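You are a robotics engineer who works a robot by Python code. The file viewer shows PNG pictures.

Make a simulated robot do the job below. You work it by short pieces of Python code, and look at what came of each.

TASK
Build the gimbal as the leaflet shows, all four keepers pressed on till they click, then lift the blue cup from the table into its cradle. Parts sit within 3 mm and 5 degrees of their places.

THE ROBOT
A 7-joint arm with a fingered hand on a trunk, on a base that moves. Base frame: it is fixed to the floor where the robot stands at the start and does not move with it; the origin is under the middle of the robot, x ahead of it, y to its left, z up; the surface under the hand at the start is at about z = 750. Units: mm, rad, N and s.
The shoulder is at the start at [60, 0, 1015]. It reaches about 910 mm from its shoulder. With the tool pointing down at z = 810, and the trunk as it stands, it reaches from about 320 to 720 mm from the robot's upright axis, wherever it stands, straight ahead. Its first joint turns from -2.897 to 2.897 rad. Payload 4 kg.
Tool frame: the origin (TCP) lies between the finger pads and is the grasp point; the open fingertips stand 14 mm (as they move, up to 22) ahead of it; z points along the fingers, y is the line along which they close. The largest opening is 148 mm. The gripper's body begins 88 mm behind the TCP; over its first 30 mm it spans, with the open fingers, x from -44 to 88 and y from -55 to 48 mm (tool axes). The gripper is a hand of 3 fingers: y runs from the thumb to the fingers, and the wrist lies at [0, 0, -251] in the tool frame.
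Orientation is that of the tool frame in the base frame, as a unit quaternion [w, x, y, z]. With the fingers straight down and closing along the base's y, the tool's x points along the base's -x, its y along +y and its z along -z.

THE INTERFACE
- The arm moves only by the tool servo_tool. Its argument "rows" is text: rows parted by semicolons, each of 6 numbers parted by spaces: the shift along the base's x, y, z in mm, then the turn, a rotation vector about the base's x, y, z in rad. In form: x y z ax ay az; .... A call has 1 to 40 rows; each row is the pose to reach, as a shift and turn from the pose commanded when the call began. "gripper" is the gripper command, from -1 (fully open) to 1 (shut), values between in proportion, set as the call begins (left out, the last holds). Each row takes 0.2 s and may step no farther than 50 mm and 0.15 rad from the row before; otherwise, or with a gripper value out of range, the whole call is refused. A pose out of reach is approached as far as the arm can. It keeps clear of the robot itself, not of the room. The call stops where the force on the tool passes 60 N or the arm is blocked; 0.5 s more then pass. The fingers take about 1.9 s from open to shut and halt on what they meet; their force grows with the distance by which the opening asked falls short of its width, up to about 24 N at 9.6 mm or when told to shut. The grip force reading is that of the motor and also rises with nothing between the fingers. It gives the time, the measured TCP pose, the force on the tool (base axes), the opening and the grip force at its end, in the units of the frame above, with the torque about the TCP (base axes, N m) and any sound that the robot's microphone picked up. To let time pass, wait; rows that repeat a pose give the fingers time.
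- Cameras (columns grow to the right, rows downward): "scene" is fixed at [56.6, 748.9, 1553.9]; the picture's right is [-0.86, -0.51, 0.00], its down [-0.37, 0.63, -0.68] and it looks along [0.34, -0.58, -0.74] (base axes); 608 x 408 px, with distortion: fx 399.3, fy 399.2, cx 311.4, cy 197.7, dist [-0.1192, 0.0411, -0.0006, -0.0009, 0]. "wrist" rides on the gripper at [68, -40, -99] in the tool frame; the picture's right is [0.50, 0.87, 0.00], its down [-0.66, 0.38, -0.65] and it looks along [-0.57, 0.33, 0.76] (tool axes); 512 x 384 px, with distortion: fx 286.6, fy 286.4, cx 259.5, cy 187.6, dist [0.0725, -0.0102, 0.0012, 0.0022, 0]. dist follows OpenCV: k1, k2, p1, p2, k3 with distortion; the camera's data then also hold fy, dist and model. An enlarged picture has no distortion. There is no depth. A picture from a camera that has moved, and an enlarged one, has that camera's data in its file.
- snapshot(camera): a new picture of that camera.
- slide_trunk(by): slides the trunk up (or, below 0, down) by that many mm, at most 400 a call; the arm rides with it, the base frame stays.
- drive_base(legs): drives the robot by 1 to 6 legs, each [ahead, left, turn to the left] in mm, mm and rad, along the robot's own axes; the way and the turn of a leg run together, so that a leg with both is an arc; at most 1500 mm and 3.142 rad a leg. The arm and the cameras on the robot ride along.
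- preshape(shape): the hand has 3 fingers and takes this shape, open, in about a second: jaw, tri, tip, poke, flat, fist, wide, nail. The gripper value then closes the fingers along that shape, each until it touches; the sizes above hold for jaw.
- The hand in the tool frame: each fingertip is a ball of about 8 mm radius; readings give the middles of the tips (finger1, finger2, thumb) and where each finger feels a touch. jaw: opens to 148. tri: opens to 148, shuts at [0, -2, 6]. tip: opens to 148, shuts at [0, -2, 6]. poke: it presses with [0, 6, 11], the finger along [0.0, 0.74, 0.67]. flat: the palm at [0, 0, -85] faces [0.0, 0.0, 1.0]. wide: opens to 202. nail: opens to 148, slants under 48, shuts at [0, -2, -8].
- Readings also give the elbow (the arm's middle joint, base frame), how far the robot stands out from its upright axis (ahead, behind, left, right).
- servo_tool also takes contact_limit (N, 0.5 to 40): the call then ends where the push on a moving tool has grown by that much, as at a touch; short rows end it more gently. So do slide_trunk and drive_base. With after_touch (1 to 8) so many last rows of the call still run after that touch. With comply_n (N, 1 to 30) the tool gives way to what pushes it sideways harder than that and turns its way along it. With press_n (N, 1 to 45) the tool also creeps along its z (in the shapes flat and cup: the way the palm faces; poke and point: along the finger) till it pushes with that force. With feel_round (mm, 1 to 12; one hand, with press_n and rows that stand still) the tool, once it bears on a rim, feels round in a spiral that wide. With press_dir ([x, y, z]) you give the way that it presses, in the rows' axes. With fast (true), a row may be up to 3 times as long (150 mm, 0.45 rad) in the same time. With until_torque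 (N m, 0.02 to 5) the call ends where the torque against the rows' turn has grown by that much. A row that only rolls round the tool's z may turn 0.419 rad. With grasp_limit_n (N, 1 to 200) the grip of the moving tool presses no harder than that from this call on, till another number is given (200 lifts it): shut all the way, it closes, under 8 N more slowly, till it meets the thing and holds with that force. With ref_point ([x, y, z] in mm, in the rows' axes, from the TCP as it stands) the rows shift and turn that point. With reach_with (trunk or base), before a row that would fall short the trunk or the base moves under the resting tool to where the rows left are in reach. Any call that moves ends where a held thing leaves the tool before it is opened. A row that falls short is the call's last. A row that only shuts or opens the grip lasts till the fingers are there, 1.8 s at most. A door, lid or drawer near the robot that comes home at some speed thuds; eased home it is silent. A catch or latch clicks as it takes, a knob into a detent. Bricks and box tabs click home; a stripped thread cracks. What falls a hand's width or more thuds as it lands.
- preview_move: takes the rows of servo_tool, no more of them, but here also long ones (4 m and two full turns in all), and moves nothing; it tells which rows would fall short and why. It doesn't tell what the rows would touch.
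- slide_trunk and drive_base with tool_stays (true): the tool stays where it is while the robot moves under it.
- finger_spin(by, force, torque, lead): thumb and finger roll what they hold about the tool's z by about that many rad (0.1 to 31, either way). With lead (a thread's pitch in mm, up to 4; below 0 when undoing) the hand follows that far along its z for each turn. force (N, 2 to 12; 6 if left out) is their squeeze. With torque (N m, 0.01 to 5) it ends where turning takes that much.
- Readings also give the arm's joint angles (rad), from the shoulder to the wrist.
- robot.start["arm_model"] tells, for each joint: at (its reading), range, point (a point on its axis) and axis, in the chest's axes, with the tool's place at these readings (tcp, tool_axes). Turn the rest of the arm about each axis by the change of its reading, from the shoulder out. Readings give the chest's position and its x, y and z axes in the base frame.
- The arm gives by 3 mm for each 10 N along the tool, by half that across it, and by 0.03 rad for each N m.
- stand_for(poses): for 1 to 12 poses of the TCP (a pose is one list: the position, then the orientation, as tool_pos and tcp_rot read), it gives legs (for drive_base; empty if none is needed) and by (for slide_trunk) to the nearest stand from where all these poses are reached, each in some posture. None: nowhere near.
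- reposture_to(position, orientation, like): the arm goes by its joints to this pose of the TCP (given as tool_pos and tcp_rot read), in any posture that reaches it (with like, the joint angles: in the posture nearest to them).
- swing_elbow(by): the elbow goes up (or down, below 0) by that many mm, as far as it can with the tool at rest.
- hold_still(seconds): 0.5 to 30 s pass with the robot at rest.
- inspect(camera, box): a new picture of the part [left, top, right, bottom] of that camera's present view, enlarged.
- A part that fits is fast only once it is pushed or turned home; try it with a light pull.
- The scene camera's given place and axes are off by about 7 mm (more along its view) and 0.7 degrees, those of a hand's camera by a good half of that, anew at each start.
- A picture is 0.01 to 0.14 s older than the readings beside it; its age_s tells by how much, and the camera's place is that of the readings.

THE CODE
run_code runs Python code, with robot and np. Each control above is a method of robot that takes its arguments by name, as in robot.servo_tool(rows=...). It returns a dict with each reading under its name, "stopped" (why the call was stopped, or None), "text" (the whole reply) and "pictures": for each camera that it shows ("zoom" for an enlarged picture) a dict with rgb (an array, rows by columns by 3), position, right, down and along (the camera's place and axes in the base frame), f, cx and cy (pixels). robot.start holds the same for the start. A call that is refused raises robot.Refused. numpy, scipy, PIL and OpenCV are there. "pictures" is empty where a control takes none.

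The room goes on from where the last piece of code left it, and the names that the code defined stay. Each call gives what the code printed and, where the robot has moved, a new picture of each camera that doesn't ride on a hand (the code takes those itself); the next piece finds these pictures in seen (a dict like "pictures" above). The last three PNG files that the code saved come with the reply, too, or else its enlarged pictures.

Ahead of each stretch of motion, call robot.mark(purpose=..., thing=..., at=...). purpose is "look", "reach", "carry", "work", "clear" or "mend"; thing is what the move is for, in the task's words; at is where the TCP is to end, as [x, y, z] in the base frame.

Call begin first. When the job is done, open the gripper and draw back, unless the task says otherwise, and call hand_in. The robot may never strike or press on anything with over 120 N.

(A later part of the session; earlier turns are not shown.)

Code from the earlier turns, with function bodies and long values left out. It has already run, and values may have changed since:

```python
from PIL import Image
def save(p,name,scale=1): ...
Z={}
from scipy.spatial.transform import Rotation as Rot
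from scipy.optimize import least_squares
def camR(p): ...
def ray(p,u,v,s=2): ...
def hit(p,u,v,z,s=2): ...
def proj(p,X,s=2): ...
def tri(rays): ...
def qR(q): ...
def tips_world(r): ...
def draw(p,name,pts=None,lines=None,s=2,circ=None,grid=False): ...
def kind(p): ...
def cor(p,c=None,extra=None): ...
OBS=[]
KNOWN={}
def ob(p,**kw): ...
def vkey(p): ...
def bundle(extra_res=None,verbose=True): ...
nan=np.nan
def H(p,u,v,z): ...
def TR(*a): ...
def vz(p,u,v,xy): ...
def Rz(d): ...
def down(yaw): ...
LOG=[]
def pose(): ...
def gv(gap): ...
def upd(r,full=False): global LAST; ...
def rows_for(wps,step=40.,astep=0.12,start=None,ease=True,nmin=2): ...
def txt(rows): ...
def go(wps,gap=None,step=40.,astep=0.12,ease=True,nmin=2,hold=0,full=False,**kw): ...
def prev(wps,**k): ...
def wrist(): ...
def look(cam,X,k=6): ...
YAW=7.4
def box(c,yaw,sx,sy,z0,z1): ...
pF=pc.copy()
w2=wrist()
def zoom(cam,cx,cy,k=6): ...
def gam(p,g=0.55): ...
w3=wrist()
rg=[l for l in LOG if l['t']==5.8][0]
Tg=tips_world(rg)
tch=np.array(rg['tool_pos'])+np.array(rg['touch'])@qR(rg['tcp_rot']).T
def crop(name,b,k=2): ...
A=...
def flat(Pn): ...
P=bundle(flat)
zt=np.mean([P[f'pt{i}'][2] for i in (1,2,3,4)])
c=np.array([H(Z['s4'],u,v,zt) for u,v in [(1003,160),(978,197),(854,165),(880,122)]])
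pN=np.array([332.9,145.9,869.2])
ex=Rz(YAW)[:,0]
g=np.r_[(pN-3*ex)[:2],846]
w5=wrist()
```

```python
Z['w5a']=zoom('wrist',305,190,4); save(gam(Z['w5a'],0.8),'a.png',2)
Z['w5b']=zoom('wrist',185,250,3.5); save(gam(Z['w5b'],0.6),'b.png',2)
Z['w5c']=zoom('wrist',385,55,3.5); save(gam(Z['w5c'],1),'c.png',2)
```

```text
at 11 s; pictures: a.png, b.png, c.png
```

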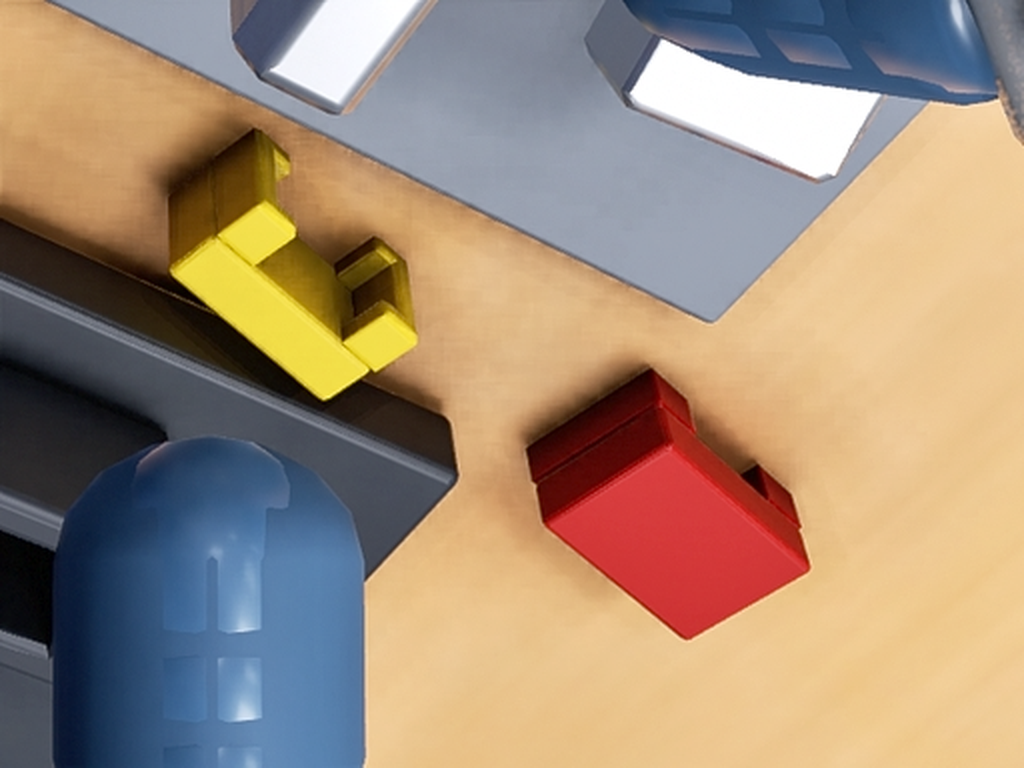

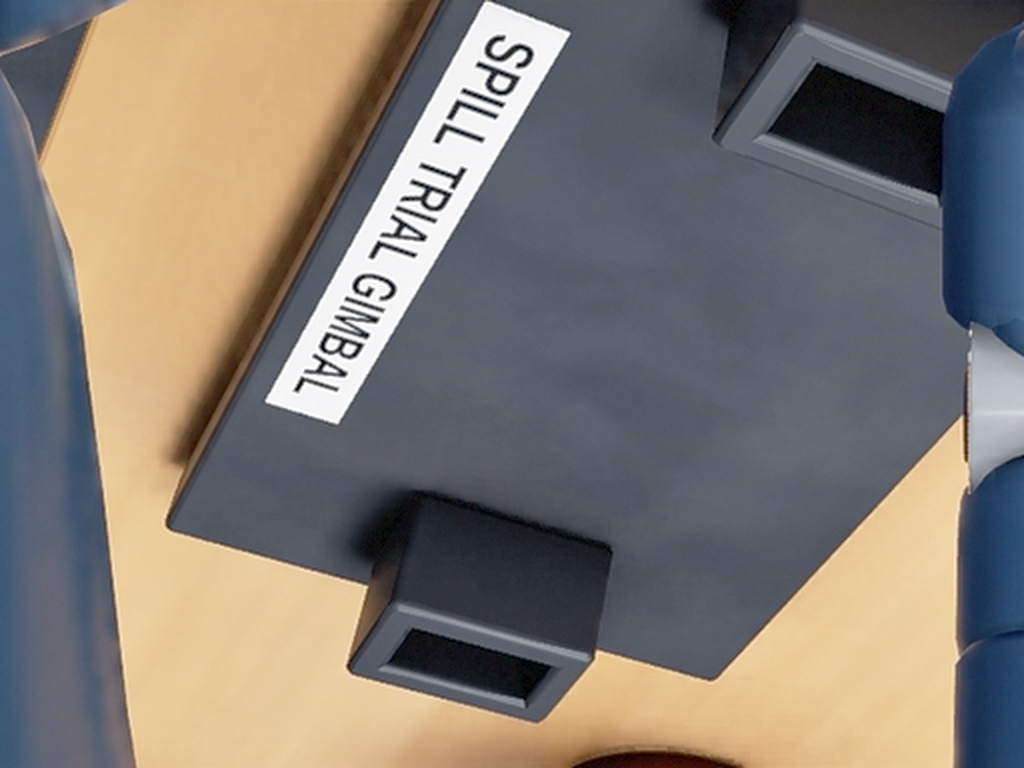

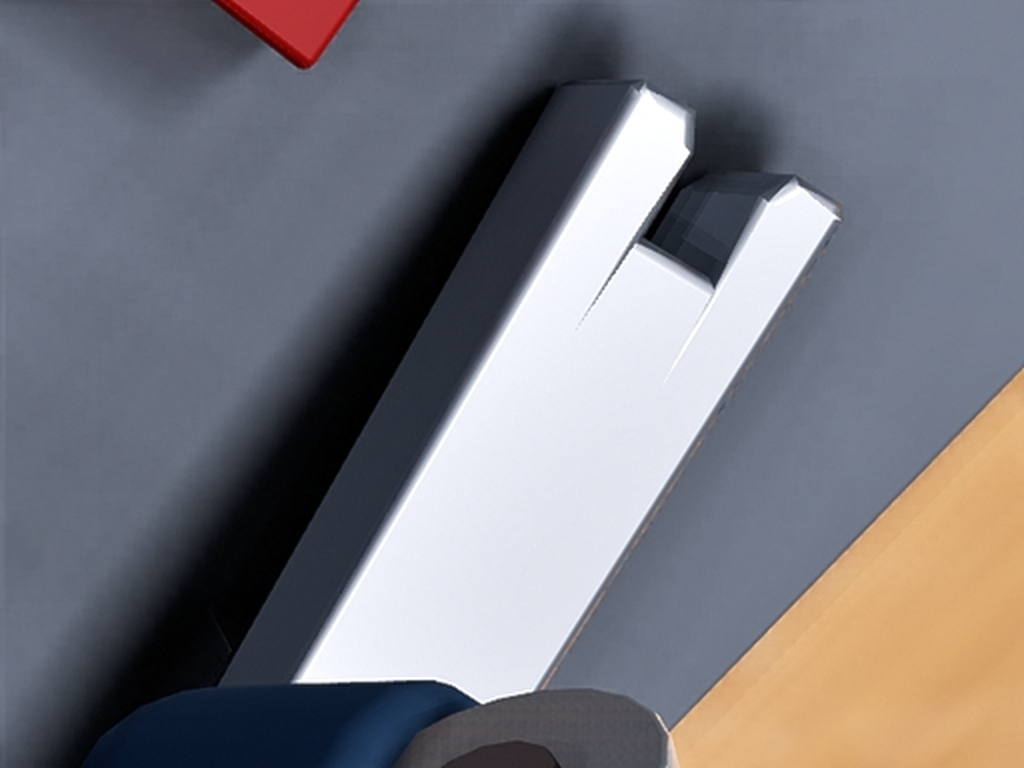

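```python
ob(Z['w5a'],matB=(712,321,3),baseFL=(457,480,4),red1a=(809,570,3),red1b=(687,639,3),red1c=(546,526,3),fp1=(627,100,4),fp2=(826,178,4))
ob(Z['w5b'],lb1=(571,32),lb3=(265,403),lb4=(338,424),baseNR=(168,526,3),baseFR=(712,680,3),sB1=(531,709,3),sB2=(379,671,3),sB3=(410,627,3),sB4=(561,669,3),sA2=(755,140,3),sA3=(818,61,3))
ob(Z['sock'],lb1=(641,618),lb2=(697,635),lb3=(848,329),lb4=(796,316),baseNR=(928,213),baseFR=(487,96),sB1=(637,96),sB2=(752,125),sB3=(728,166),sB4=(616,135),sA1=(391,524),sA2=(513,560),sA3=(487,610),sA4=(364,571))
ob(Z['w5c'],fp3=(643,88,4),fp4=(839,216,4),red2a=(307,68,3))
OBS[:]=[o for o in OBS if o[3] not in('lb2','sA1','sA4')]
def flat(Pn): return np.array([(Pn['matA'][2]-Pn['matB'][2])/0.5,(Pn['hF'][2]-Pn['hF2'][2])/0.5,(Pn['gp1'][2]-Pn['gp2'][2])/0.7]+[(Pn[a][2]-Pn[b][2])/0.4 for a,b in [('pt1','pt2'),('pt2','pt3'),('pt3','pt4'),('red1a','red1b'),('red1b','red1c'),('lb1','lb3'),('lb3','lb4'),('baseFL','baseNR'),('baseNR','baseFR'),('sB1','sB2'),('sB2','sB3'),('sB3','sB4'),('sB4','sA2'),('sA2','sA3')]])
P=bundle(flat)
for n in P: 
    if n[0] not in 'tu': print(n,P[n])
print(TR((Z['w5'],668,548),(Z['w4n'],565,398),(Z['s4'],854,165)),TR((Z['w5'],596,640),(Z['w4n'],445,298),(Z['s4'],880,122)),TR((Z['w5'],450,425),(Z['w4n'],884,60),(Z['s4'],978,197)),TR((Z['w5'],382,535),(Z['s4'],1003,160)))
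```

```text
big wrist red2a [-6.77 -1.78]
  big scene pt2 [-3.6   2.14]
  big scene red2a [ 10.09 -31.36]
  big wrist red2a [-4.48 -2.9 ]
  big wrist red2a [-5.08 -2.58]
  big scene fp1 [-3.7 -2.7]
  big scene fp3 [0.   5.69]
  big scene fp4 [2.18 6.48]
  big wrist fp3 [10.36  5.18]
  big wrist fp3 [-1.86 16.43]
  big wrist fp4 [ 1.34 12.04]
  big wrist red2a [ 138.84 -173.83]
cost 309.7399142694057 n 270
scene [-3.77 -0.06  2.49] [-0.97 -0.44 -0.23] sd [2.98 2.62 3.71] [0.16 0.18 0.19]
wrist [-3.03  0.92  1.8 ] [-0.28 -0.    0.05] sd [0.81 0.83 0.91] [0.12 0.18 0.18]
baseFL [453.33  50.47 763.41]
baseFR [ 481.32 -174.92  763.47]
baseNR [ 360.65 -189.77  763.45]
fp1 [405.39 125.08 795.8 ]
fp2 [431.2  130.6  794.53]
fp3 [382.45 228.55 776.58]
fp4 [408.22 234.17 774.75]
gp1 [480.03 352.08 817.64]
gp2 [607.97 314.14 817.86]
hF [395.51 166.6  770.22]
hF2 [398.9  141.54 770.4 ]
lb1 [357.39 -13.81 766.01]
lb3 [ 358.43 -134.49  766.01]
lb4 [ 372.1  -132.39  766.  ]
matA [415.91 493.9  755.24]
matB [467.    89.09 755.37]
pt1 [403.62 147.9  869.04]
pt2 [401.85 161.61 869.26]
pt3 [426.76 164.92 869.02]
pt4 [428.86 151.02 868.64]
red1a [506.31  68.95 764.39]
red1b [502.95  46.98 764.38]
red1c [468.51  52.12 764.45]
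red2a [354.15 227.88 777.3 ]
sA2 [381.37   8.16 791.81]
sA3 [379.38  26.79 791.83]
sB1 [ 433.44 -160.87  791.87]
sB2 [ 402.86 -165.34  791.86]
sB3 [ 400.82 -147.17  791.83]
sB4 [ 430.95 -143.8   791.81]
y2a [551.84 526.99 763.81]
y2b [538.6  520.02 761.62]
y2c [525.27 549.97 762.77]
y2d [538.96 556.37 765.15]
(array([345.14, 154.07, 867.51]), [0.74, 0.24, 0.65]) (array([346.68, 140.45, 867.01]), [0.82, 0.27, 0.68]) (array([319.14, 150.72, 868.02]), [1.7, 0.63, 1.46]) (array([319.18, 140.34, 871.44]), [0.19, 0.19])
at 11 s; pictures: none, as the robot has not moved
```

```python
OBS[:]=[o for o in OBS if not(o[0] is Z['w5c'])]
flat0=flat
def flat(Pn): return np.r_[flat0(Pn),(Pn['lb1'][2]-Pn['baseFL'][2]-0.8)/0.6,(Pn['sB1'][2]-Pn['baseFL'][2]-24.5)/1.0]
P=bundle(flat)
for n in ['baseFL','lb1','sB1','sB2','sB3','sB4','sA2','sA3','matB','red1a','red2a','pt1']: print(n,P[n])
pN=np.array([332.9,145.7,869])
g=np.r_[(pN-3*ex)[:2],846]
go([(g,down(YAW-90))],step=22)
r=upd(robot.servo_tool(rows='0 0 0 0 0 0',gripper=1,grasp_limit_n=10),True)
w6=wrist(); save(gam(w6,0.7),'a.png',2)
Z['h6']=look('scene',g-[0,0,25],6); save(gam(Z['h6'],0.7),'b.png',2)
```

```text
big scene pt2 [-3.64  2.02]
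cost 44.50217869887213 n 266
scene [-5.02  0.75  3.62] [-0.91 -0.39 -0.16] sd [2.95 2.58 3.61] [0.16 0.17 0.19]
wrist [-3.41  1.13  2.09] [-0.27  0.04  0.11] sd [0.83 0.82 0.89] [0.12 0.18 0.18]
baseFL [453.28  50.73 763.96]
lb1 [357.99 -14.92 764.79]
sB1 [ 434.84 -164.04  789.49]
sB2 [ 404.05 -168.34  789.58]
sB3 [ 401.99 -150.02  789.62]
sB4 [ 432.25 -146.63  789.63]
sA2 [382.53   6.08 789.63]
sA3 [380.53  24.81 789.64]
matB [467.09  89.18 755.62]
red1a [506.31  69.07 764.62]
red2a [354.1  232.85 772.74]
pt1 [404.   147.95 869.01]
t 12.1 pos [330.6 145.7 845.9] rpy [  0.09   0.08 -82.62] F [0.1, 0.1, 0.5] M [-0.01, -0.01, -0.02] gap 47.2 grip 0.0 stop None {"joints allow a turn about the tool's z of": [2.793, -3.491]}
t: 13.8
tool_pos: [330.7, 145.6, 845.7]
tcp_rot: [0.0, 0.66, 0.751, 0.001]
contact_force: [0.1, 0.4, 0.7]
mean force: [0.01, 0.14, 0.17]
moment: [0.0, 0.02, 0.01]
finger_gap: 14.6
finger_force: 10.6
shape: jaw
fingertips: [[12.9, 7.5, 6.1], [-14.1, 7.3, 4.8], [0.1, -12.8, 5.6]]
touch: [[8.1, 6.2, 5.7], [-7.7, 6.9, 5.2], [0.1, -6.0, 5.4]]
joint angles: [-0.567, 0.162, -0.079, 2.367, 0.028, 0.611, 0.337]
elbow: [139.8, 46.5, 1342.0]
joints allow a turn about the tool's z of: [2.793, -3.491]
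trunk travel left (down, up): [-450.0, 140.0]
robot x, y, heading: [-0.7, 0.2, 0.0]
stands out: [386.0, 285.0, 328.0, 261.0]
chest position: [0.6, -0.5, 1014.9]
chest axes: [[1.0, 0.0, -0.0001], [0.0, 1.0, -0.0002], [0.0001, 0.0002, 1.0]]
at 14 s; pictures: scene, a.png, b.png
```

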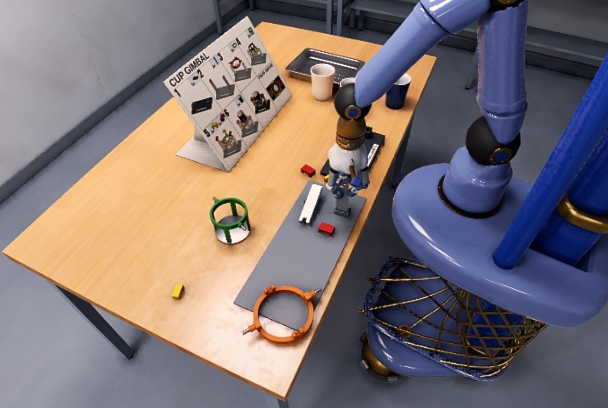

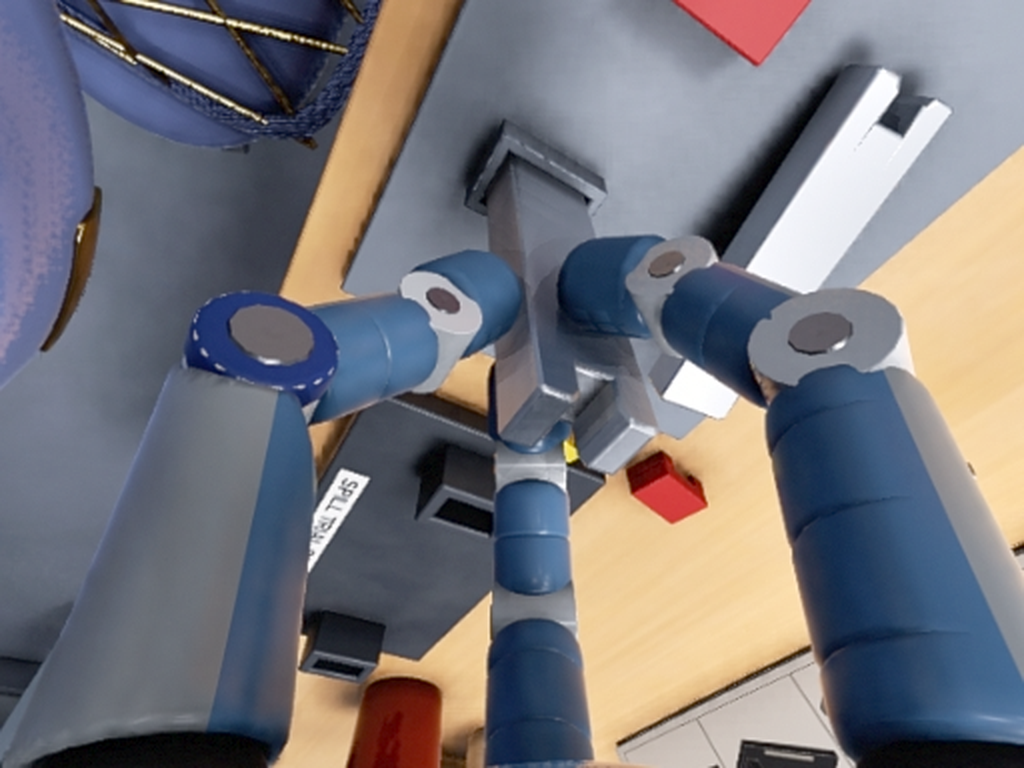

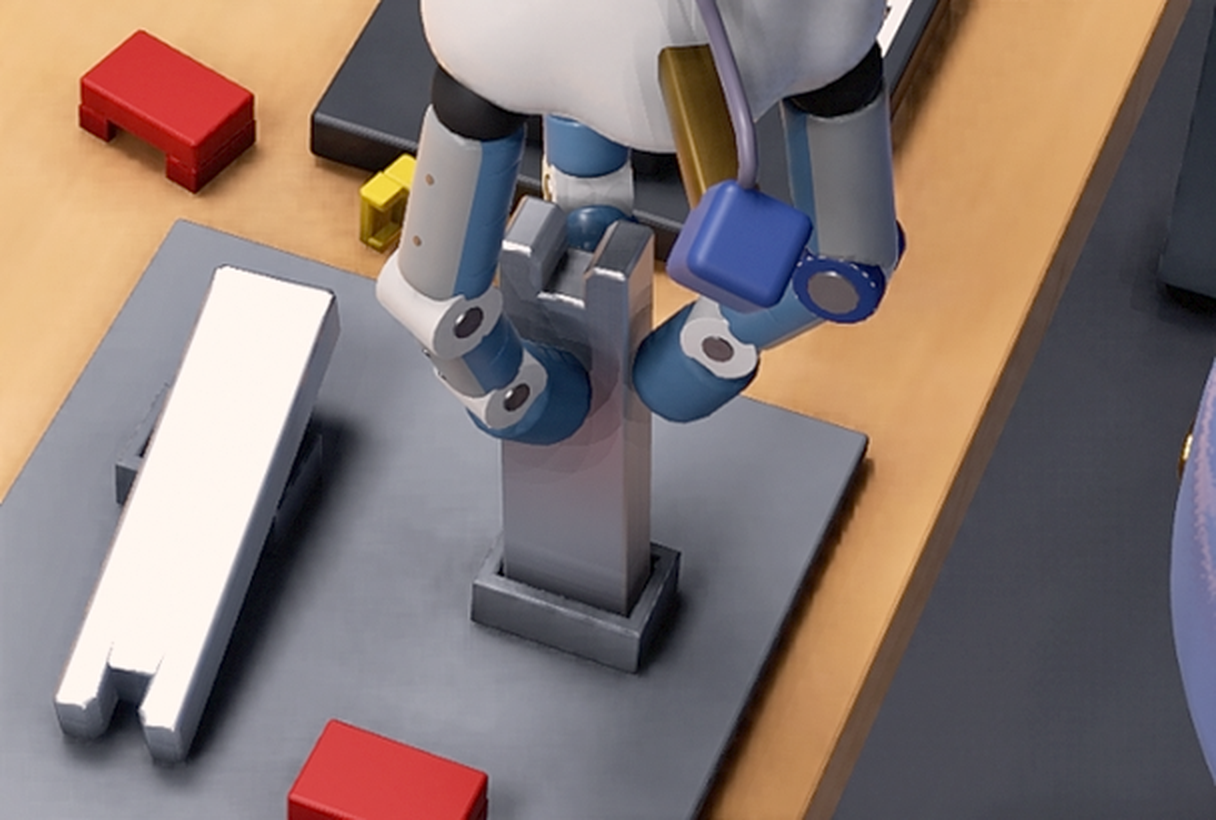

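```python
def prism_edges(sx,sy,z0,z1,ch=1.0):
    a,b=sx/2,sy/2
    return np.array([[a,b-ch],[a-ch,b],[-a+ch,b],[-a,b-ch],[-a,-b+ch],[-a+ch,-b],[a-ch,-b],[a,-b+ch]]),z0,z1
def xf(lines,R,t): return [np.asarray(l,float)@R.T+t for l in lines]
def prism_lines(sx,sy,z0,z1,ch=1.0):
    o,_,_=prism_edges(sx,sy,z0,z1,ch); oo=np.vstack([o,o[:1]])
    return [np.c_[oo,np.full(9,z0)],np.c_[oo,np.full(9,z1)]]+[np.array([[*p,z0],[*p,z1]]) for p in o]
# post frame: origin at the middle of its foot, z along it, x along its 28 mm width
PL=113.0
def post_pts(): return dict(pt1=[-12.7,-6.9,PL],pt2=[-12.7,6.9,PL],pt3=[12.7,6.9,PL],pt4=[12.7,-6.9,PL])
def fit_pose(R,t,corners=(),sil=(),prior=(50,50,50,1,1,1),model=None,verbose=True):
    # corners: (pic,model xyz,u,v); sil: (pic,u,v) points on the outline of the prism's long edges
    o,z0,z1=model if model is not None else prism_edges(28,16,0,PL)
    def res(x):
        Rr=Rot.from_rotvec(x[3:]).as_matrix()@R; tt=t+x[:3]; out=[x/np.array(prior)]
        for p,m,u,v in corners: out.append((proj(cor(p),Rr@np.array(m,float)+tt)[0]-[u,v])/2.5)
        for p,u,v in sil:
            oo,d=ray(cor(p),u,v); oo=Rr.T@(oo-tt); d=Rr.T@d; n=np.array([-d[1],d[0]]); n/=np.linalg.norm(n)
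            s=(o-oo[:2])@n; e=s.max() if abs(s.max())<abs(s.min()) else s.min()
            dist=np.linalg.norm(oo[:2])/np.linalg.norm(d[:2]); out.append([e/dist*p['f']*2/1.5])
        return np.concatenate(out)
    s=least_squares(res,np.zeros(6),x_scale=[1,1,1,.01,.01,.01],loss='soft_l1'); x=s.x
    Rr=Rot.from_rotvec(x[3:]).as_matrix()@R; tt=t+x[:3]
    if verbose: print('res',s.fun[6:],'\nsd',np.sqrt(np.diag(np.linalg.pinv(s.jac.T@s.jac)))*[1,1,1,57.3,57.3,57.3],'\nt',tt,'rpy',Rot.from_matrix(Rr).as_euler('xyz',degrees=True))
    return Rr,tt
Z['w6']=zoom('wrist',280,150,2); 
pp=post_pts()
Rp,tp=fit_pose(Rz(YAW),np.r_[pN[:2],756],corners=[(Z['h6'],pp['pt3'],505,243),(Z['h6'],pp['pt4'],528,197),(Z['h6'],pp['pt2'],622,268),(Z['h6'],pp['pt1'],651,227),(w6,pp['pt3'],654,430),(w6,pp['pt4'],609,472),(w6,pp['pt1'],503,444),(w6,pp['pt2'],545,385)],
   sil=[(Z['h6'],504,560),(Z['h6'],649,540),(Z['h6'],503,460),(Z['h6'],652,300)],prior=(2,2,1,.1,.1,.1))
draw(cor(gam(Z['w6'],0.7)),'a.png',lines=xf(prism_lines(28,16,14,PL),Rp,tp)); draw(cor(gam(Z['h6'],0.7)),'b.png',lines=xf(prism_lines(28,16,14,PL),Rp,tp))
```

```text
res [-0.81  0.15 -0.16  0.22  0.59  2.57 -1.5   0.38 -0.44  1.55  0.75  0.84  0.06 -2.48 -1.79  2.48  0.08 -0.68  0.92 -0.52] 
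sd [0.94 1.68 0.68 0.92 0.55 1.23] 
t [332.59 145.32 756.21] rpy [-0.35  3.44  7.52]
at 14 s; pictures: a.png, b.png
```

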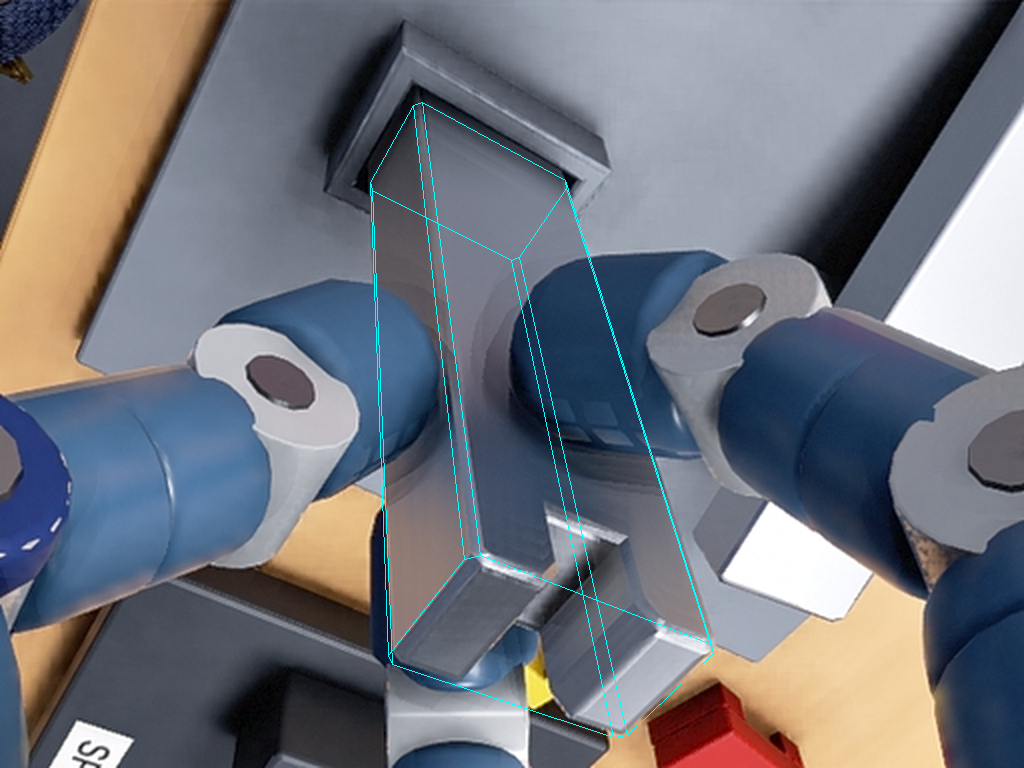

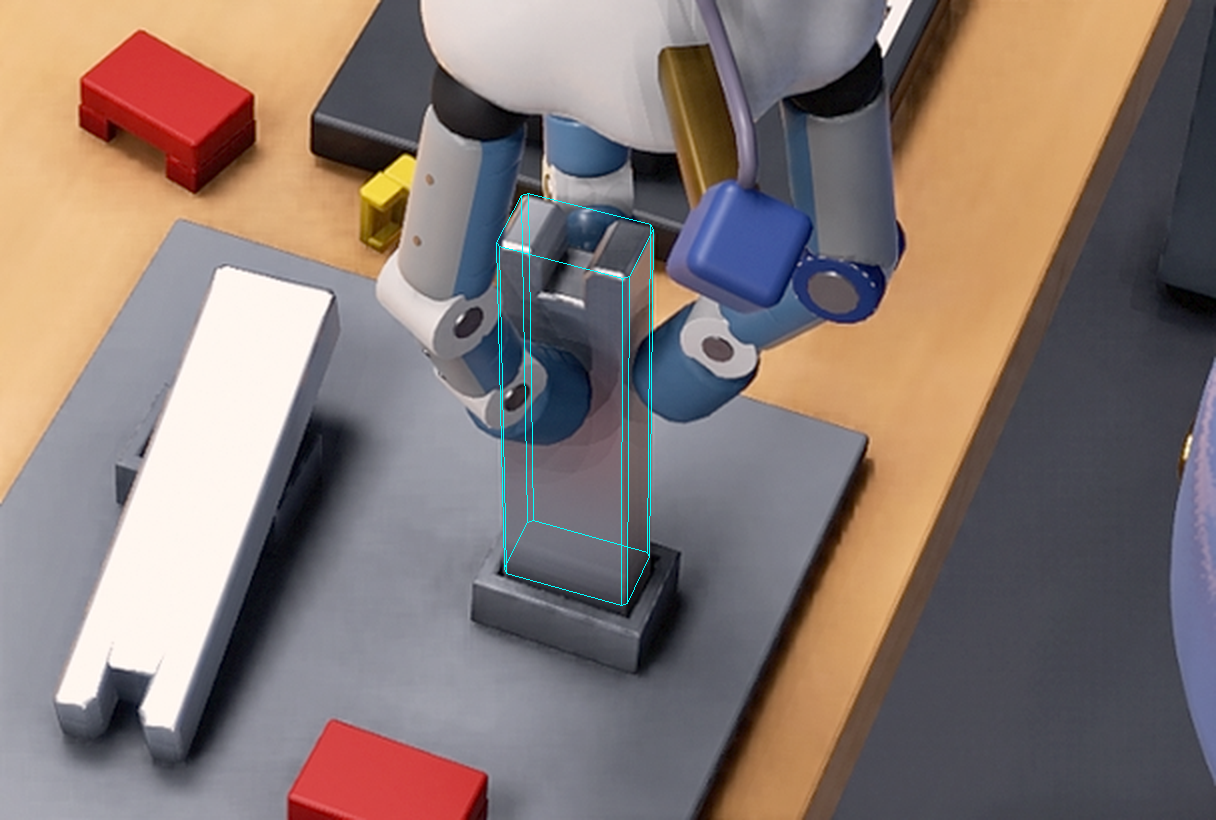

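```python
def inhand(Ro,to):
    p,R=pose(); return R.T@Ro,R.T@(to-p)
def tool_for(Ro,to,ih):
    R=Ro@ih[0].T; return to-R@ih[1],R
def obj_now(ih):
    p,R=pose(); return R@ih[0],p+R@ih[1]
IH=inhand(Rp,tp)
sBc=np.mean([P[f'sB{i}'] for i in (1,2,3,4)],0)
robot.mark(purpose='carry',thing='second post (the standing one)',at=[float(x) for x in tool_for(Rz(7.0),np.r_[sBc[:2],764],IH)[0]])
a=tool_for(Rz(YAW),tp+[0,0,6],IH); b=tool_for(Rz(YAW),tp+[0,0,24],IH)
r=go([a,b],step=7,full=True)
Z['w7']=zoom('wrist',280,150,2); Z['h7']=look('scene',pose()[0]-[0,0,35],6)
Rq,tq=obj_now(IH)
draw(cor(gam(Z['w7'],0.7)),'a.png',lines=xf(prism_lines(28,16,0,PL),Rq,tq)); draw(cor(gam(Z['h7'],0.7)),'b.png',lines=xf(prism_lines(28,16,0,PL),Rq,tq))
```

```text
t: 15.5
tool_pos: [323.3, 142.9, 871.1]
tcp_rot: [0.016, 0.66, 0.751, 0.026]
contact_force: [-0.6, -0.1, -1.0]
moment: [0.01, 0.02, 0.01]
finger_gap: 13.6
finger_force: 10.1
shape: jaw
fingertips: [[13.7, 6.2, 5.5], [-14.1, 7.3, 4.8], [0.1, -10.4, 5.3]]
touch: [[7.5, 6.2, 4.6], [-7.9, 7.1, 5.1], [-0.4, -4.3, 5.6]]
joint angles: [-0.586, 0.052, -0.079, 2.409, -0.014, 0.623, 0.393]
elbow: [107.1, 27.4, 1346.4]
joints allow a turn about the tool's z of: [2.618, -3.316]
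trunk travel left (down, up): [-450.0, 140.0]
robot x, y, heading: [-0.7, 0.2, 0.0]
stands out: [368.0, 285.0, 328.0, 261.0]
chest position: [0.5, -0.6, 1014.9]
chest axes: [[1.0, 0.0, 0.0], [0.0, 1.0, -0.0001], [0.0, 0.0001, 1.0]]
at 15 s; pictures: scene, a.png, b.png
```

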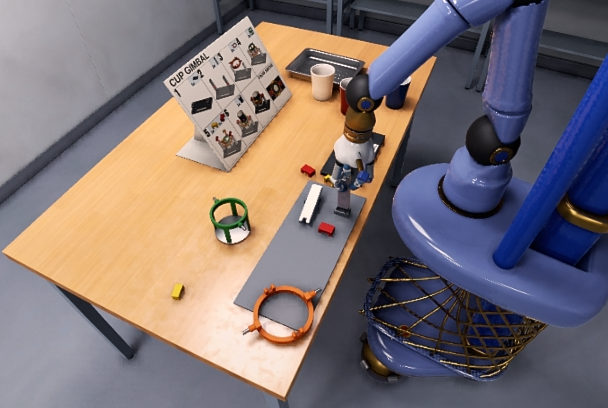

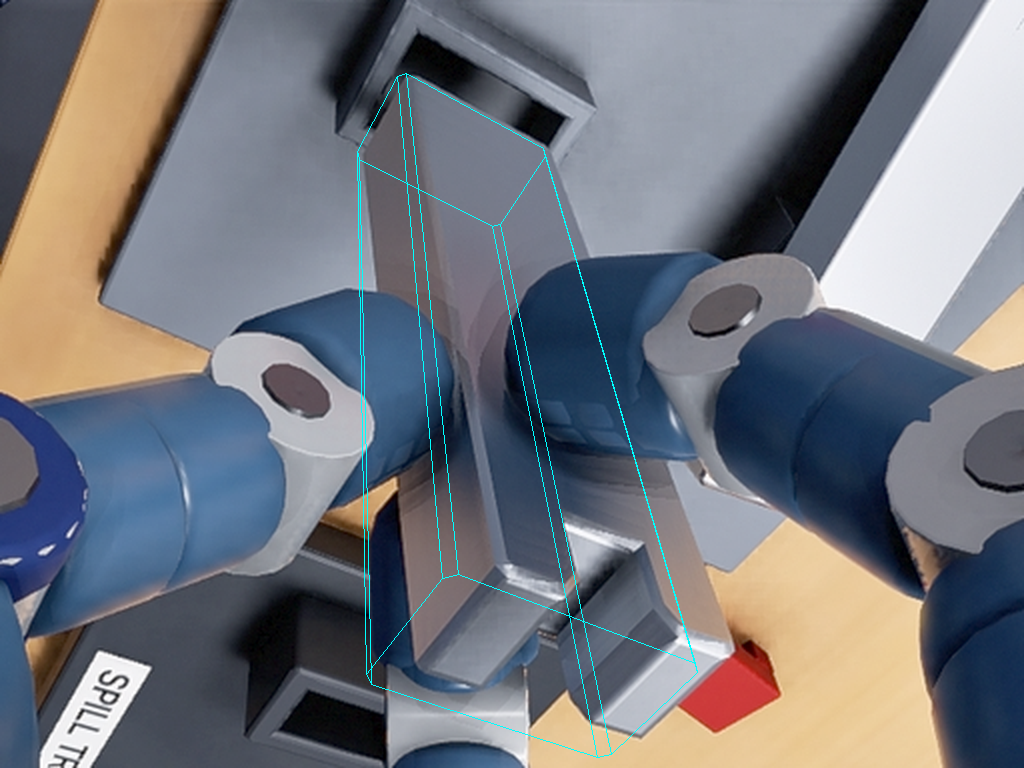

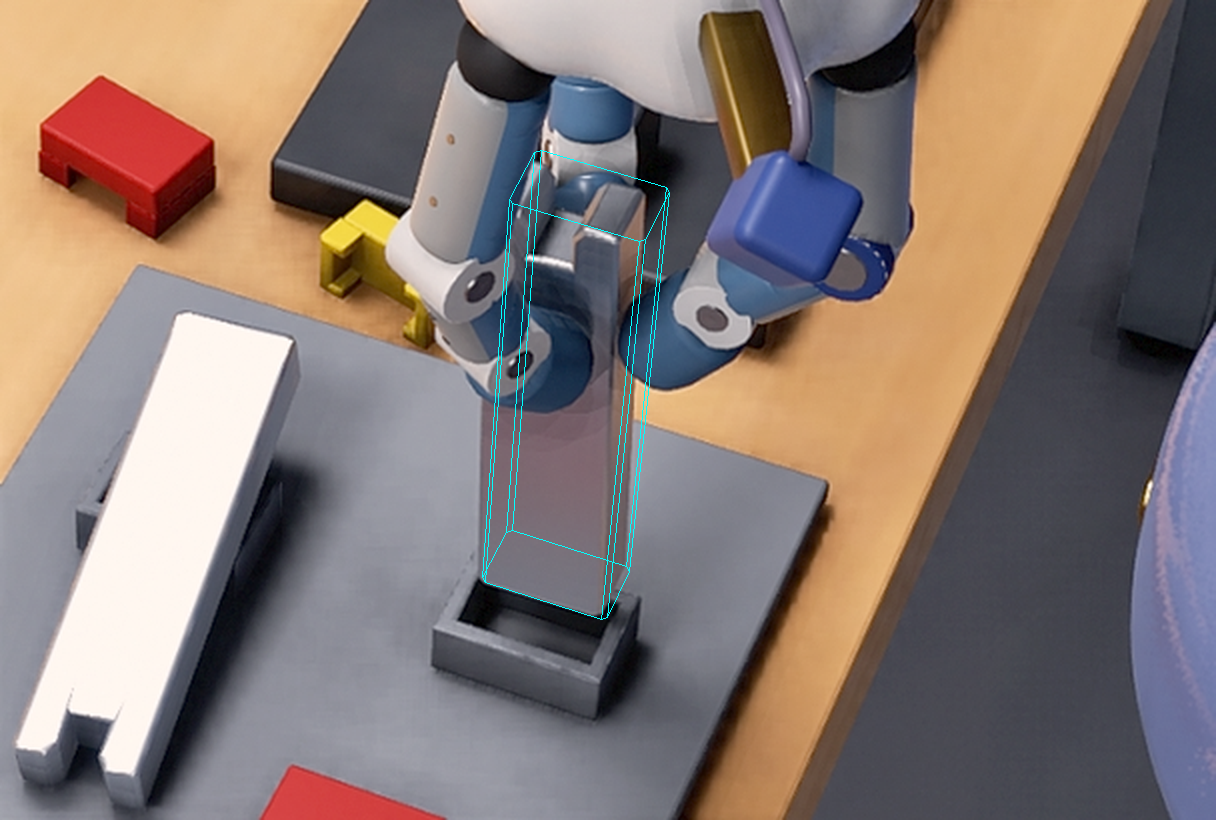

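```python
r=upd(robot.hold_still(seconds=1.0),True)
Z['w8']=zoom('wrist',280,150,2); Z['h8']=look('scene',pose()[0]-[0,0,35],6)
save(gam(Z['w8'],0.7),'a.png',2); save(gam(Z['h8'],0.7),'b.png',2)
```

```text
t: 16.5
tool_pos: [323.3, 142.9, 870.9]
tcp_rot: [0.016, 0.66, 0.751, 0.026]
contact_force: [0.6, -1.3, -2.2]
mean force: [-0.03, 0.02, -1.5]
moment: [0.01, 0.01, 0.01]
finger_gap: 13.5
finger_force: 8.9
shape: jaw
fingertips: [[13.0, 7.9, 5.0], [-13.8, 7.6, 4.9], [0.1, -10.4, 5.3]]
touch: [[7.7, 6.9, 5.5], [-8.1, 7.5, 5.2], [0.0, -4.4, 5.6]]
joint angles: [-0.586, 0.052, -0.079, 2.409, -0.014, 0.623, 0.393]
elbow: [108.6, 27.4, 1349.3]
trunk travel left (down, up): [-450.0, 140.0]
robot x, y, heading: [-0.7, 0.2, 0.0]
stands out: [368.0, 285.0, 328.0, 261.0]
chest position: [0.6, -0.6, 1014.9]
chest axes: [[1.0, 0.0, -0.0001], [0.0, 1.0, -0.0001], [0.0001, 0.0001, 1.0]]
at 16 s; pictures: scene, a.png, b.png
```

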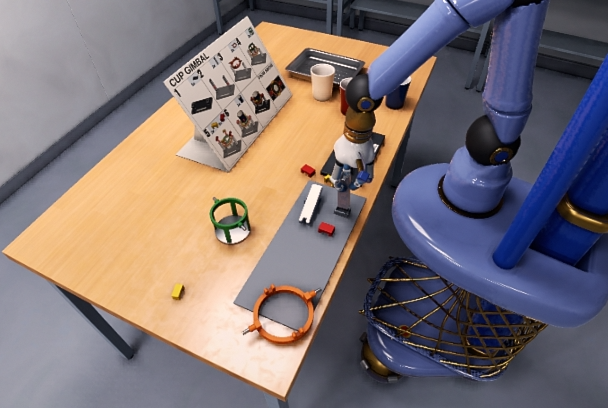

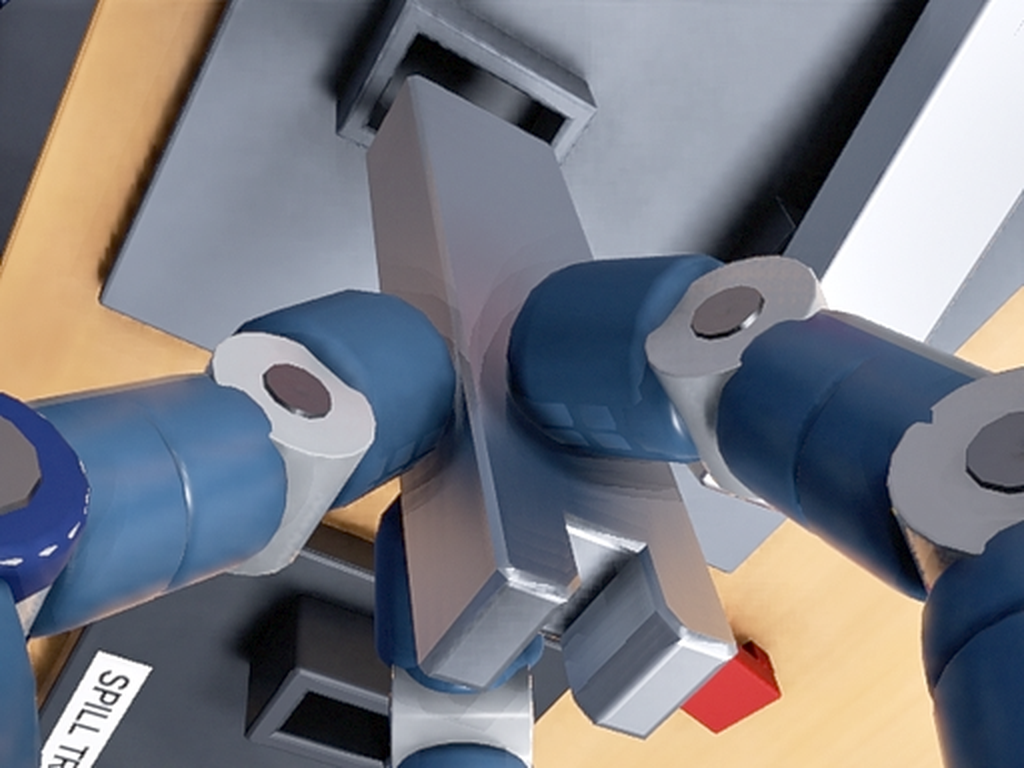

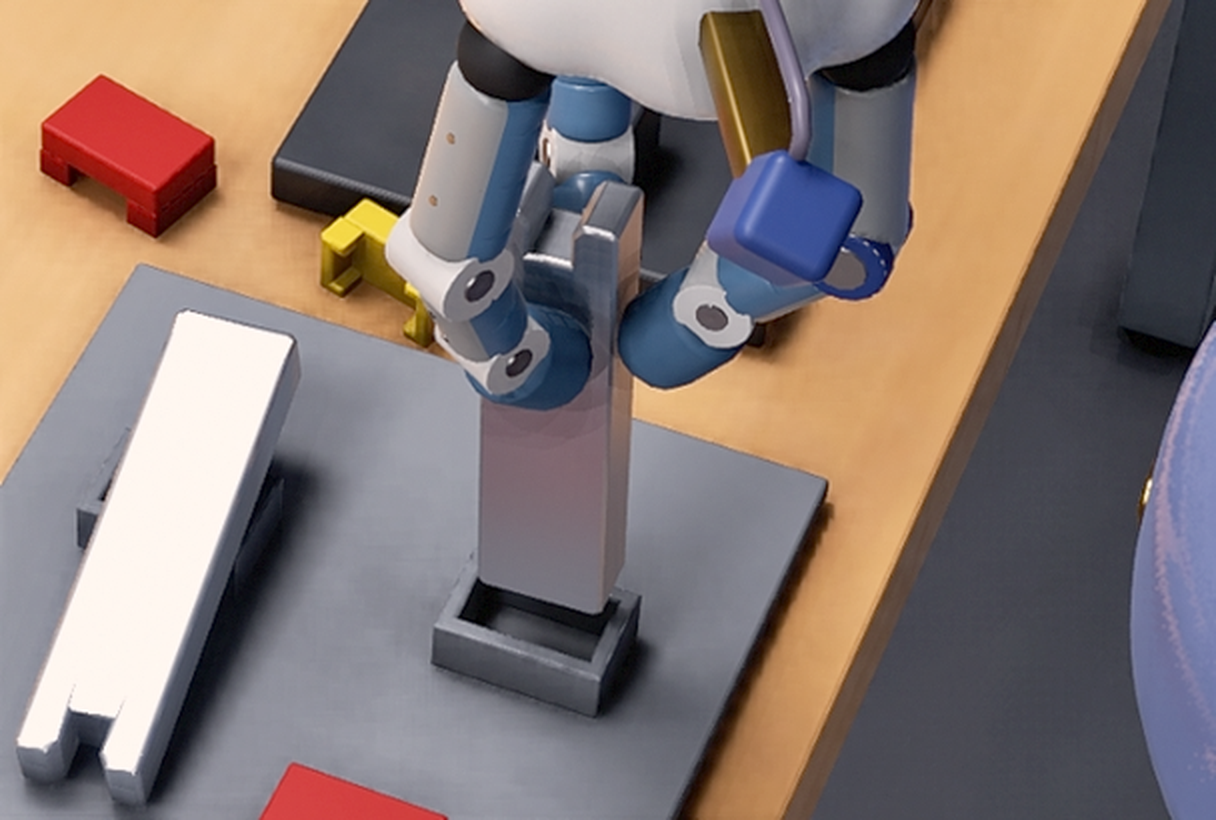

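```python
def foot_pts(): return dict(f1=[-13.3,-7.3,0.3],f2=[-13.3,7.3,0.3],f3=[13.3,7.3,0.3],f4=[13.3,-7.3,0.3])
for PL in (113.,111.,109.):
    pp=post_pts(); fp=foot_pts(); W,S=Z['w8'],Z['h8']
    Rp,tp=fit_pose(Rq,tq,corners=[(W,fp['f2'],413,76),(W,fp['f3'],552,147),(W,fp['f1'],367,152),(W,pp['pt2'],512,574),(W,pp['pt3'],731,652),(W,pp['pt4'],643,735),(W,pp['pt1'],424,668),(S,fp['f3'],479,579),(S,fp['f2'],600,612),(S,fp['f1'],624,567),(S,pp['pt2'],611,238),(S,pp['pt1'],640,192)],
      sil=[(W,379,280),(W,405,520),(W,413,640),(W,588,245),(W,680,480),(W,725,610),(S,481,420),(S,479,560),(S,631,420),(S,626,550)])
```

```text
res [-0.77 -0.53 -0.99  1.27  0.4   0.46 -1.36 -0.31  0.09  1.    0.71  0.88  2.32  0.51  0.28  1.73 -0.93  2.88 -1.06  1.33  1.66  1.84 -0.24  1.43
 -0.47 -1.62  1.   -0.   -1.78  0.92  0.11  0.91 -1.24  0.47] 
sd [0.22 0.27 0.45 0.17 0.2  0.67] 
t [331.3  144.86 780.63] rpy [-0.77  1.58  7.31]
res [-0.46 -0.56 -0.32  1.49  0.45  0.58 -1.05 -0.02 -0.22  0.87  0.38  0.29  2.57  0.29  0.58  0.61 -0.58  1.68 -0.65  0.25  1.31  1.73 -0.53  1.49
 -0.32 -1.26  1.45  0.67 -1.75  0.6   0.06  0.51 -1.38 -0.04] 
sd [0.21 0.28 0.4  0.16 0.18 0.58] 
t [330.91 145.41 782.32] rpy [-0.35  1.88  7.18]
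res [-0.16 -0.9   0.45  1.26  0.56  0.42 -0.85  0.43 -0.56  0.62  0.14 -0.5   2.86  0.14  0.86 -0.2  -0.2   0.67 -0.27 -0.62  0.96  1.54 -0.91  1.5
 -0.05 -0.83  1.96  1.65 -1.59  0.3   0.04  0.12 -1.46 -0.54] 
sd [0.21 0.31 0.41 0.16 0.19 0.55] 
t [330.46 146.08 783.94] rpy [0.17 2.25 7.2 ]
at 16 s; pictures: none, as the robot has not moved
```

```python
PL=110.; pp=post_pts()
Rp,tp=fit_pose(Rq,tq,corners=[(W,fp['f2'],413,76),(W,fp['f3'],552,147),(W,fp['f1'],367,152),(W,pp['pt2'],512,574),(W,pp['pt3'],731,652),(W,pp['pt4'],643,735),(W,pp['pt1'],424,668),(S,fp['f3'],479,579),(S,fp['f2'],600,612),(S,fp['f1'],624,567),(S,pp['pt2'],611,238),(S,pp['pt1'],640,192)],
      sil=[(W,379,280),(W,405,520),(W,413,640),(W,588,245),(W,680,480),(W,725,610),(S,481,420),(S,479,560),(S,631,420),(S,626,550)],verbose=False)
IH=inhand(Rp,tp); BY=7.0
wps=[tool_for(Rz(BY),np.array(t),IH) for t in [(338,115,803),(368,15,812),(410,-125,808),(sBc[0],sBc[1],800)]]
r=go(wps,step=24,full=True)
def sock_lines(c,z=None): 
    z=c[2] if z is None else z
    return box(c,BY,30.5,18.5,z,z)[:1]+box(c,BY,40.5,28.5,z-24.5,z)
Z['w9']=zoom('wrist',270,125,2); Z['h9']=look('scene',pose()[0]-[0,0,55],6)
Rq,tq=obj_now(IH)
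draw(cor(gam(Z['w9'],0.6)),'a.png',lines=xf(prism_lines(28,16,0,PL)[:2],Rq,tq)+sock_lines(sBc)[:1]); draw(cor(gam(Z['h9'],0.6)),'b.png',lines=xf(prism_lines(28,16,0,PL)[:2],Rq,tq)+sock_lines(sBc)[:1])
Z['w9z']=look('wrist',tq-[0,0,5],5); save(gam(Z['w9z'],0.6),'c.png',2)
```

```text
t: 20.1
tool_pos: [408.1, -161.5, 889.3]
tcp_rot: [0.024, 0.659, 0.751, 0.039]
contact_force: [-0.7, 0.1, -0.8]
moment: [0.0, 0.03, 0.01]
finger_gap: 13.7
finger_force: 10.4
shape: jaw
fingertips: [[13.0, 7.9, 5.0], [-13.8, 7.6, 4.9], [0.0, -11.5, 4.9]]
touch: [[8.4, 6.9, 4.3], [-7.7, 8.6, 5.5], [-0.7, -4.5, 5.3]]
joint angles: [-0.054, 0.253, -0.59, 2.121, 0.297, 0.766, -0.855]
elbow: [173.8, -12.0, 1332.6]
joints allow a turn about the tool's z of: [4.538, -2.269]
trunk travel left (down, up): [-450.0, 140.0]
robot x, y, heading: [-0.7, 0.2, 0.0]
stands out: [450.0, 285.0, 327.0, 261.0]
chest position: [0.7, -0.8, 1014.9]
chest axes: [[1.0, 0.0, -0.0002], [0.0, 1.0, 0.0001], [0.0002, -0.0001, 1.0]]
at 20 s; pictures: scene, a.png, b.png, c.png
```

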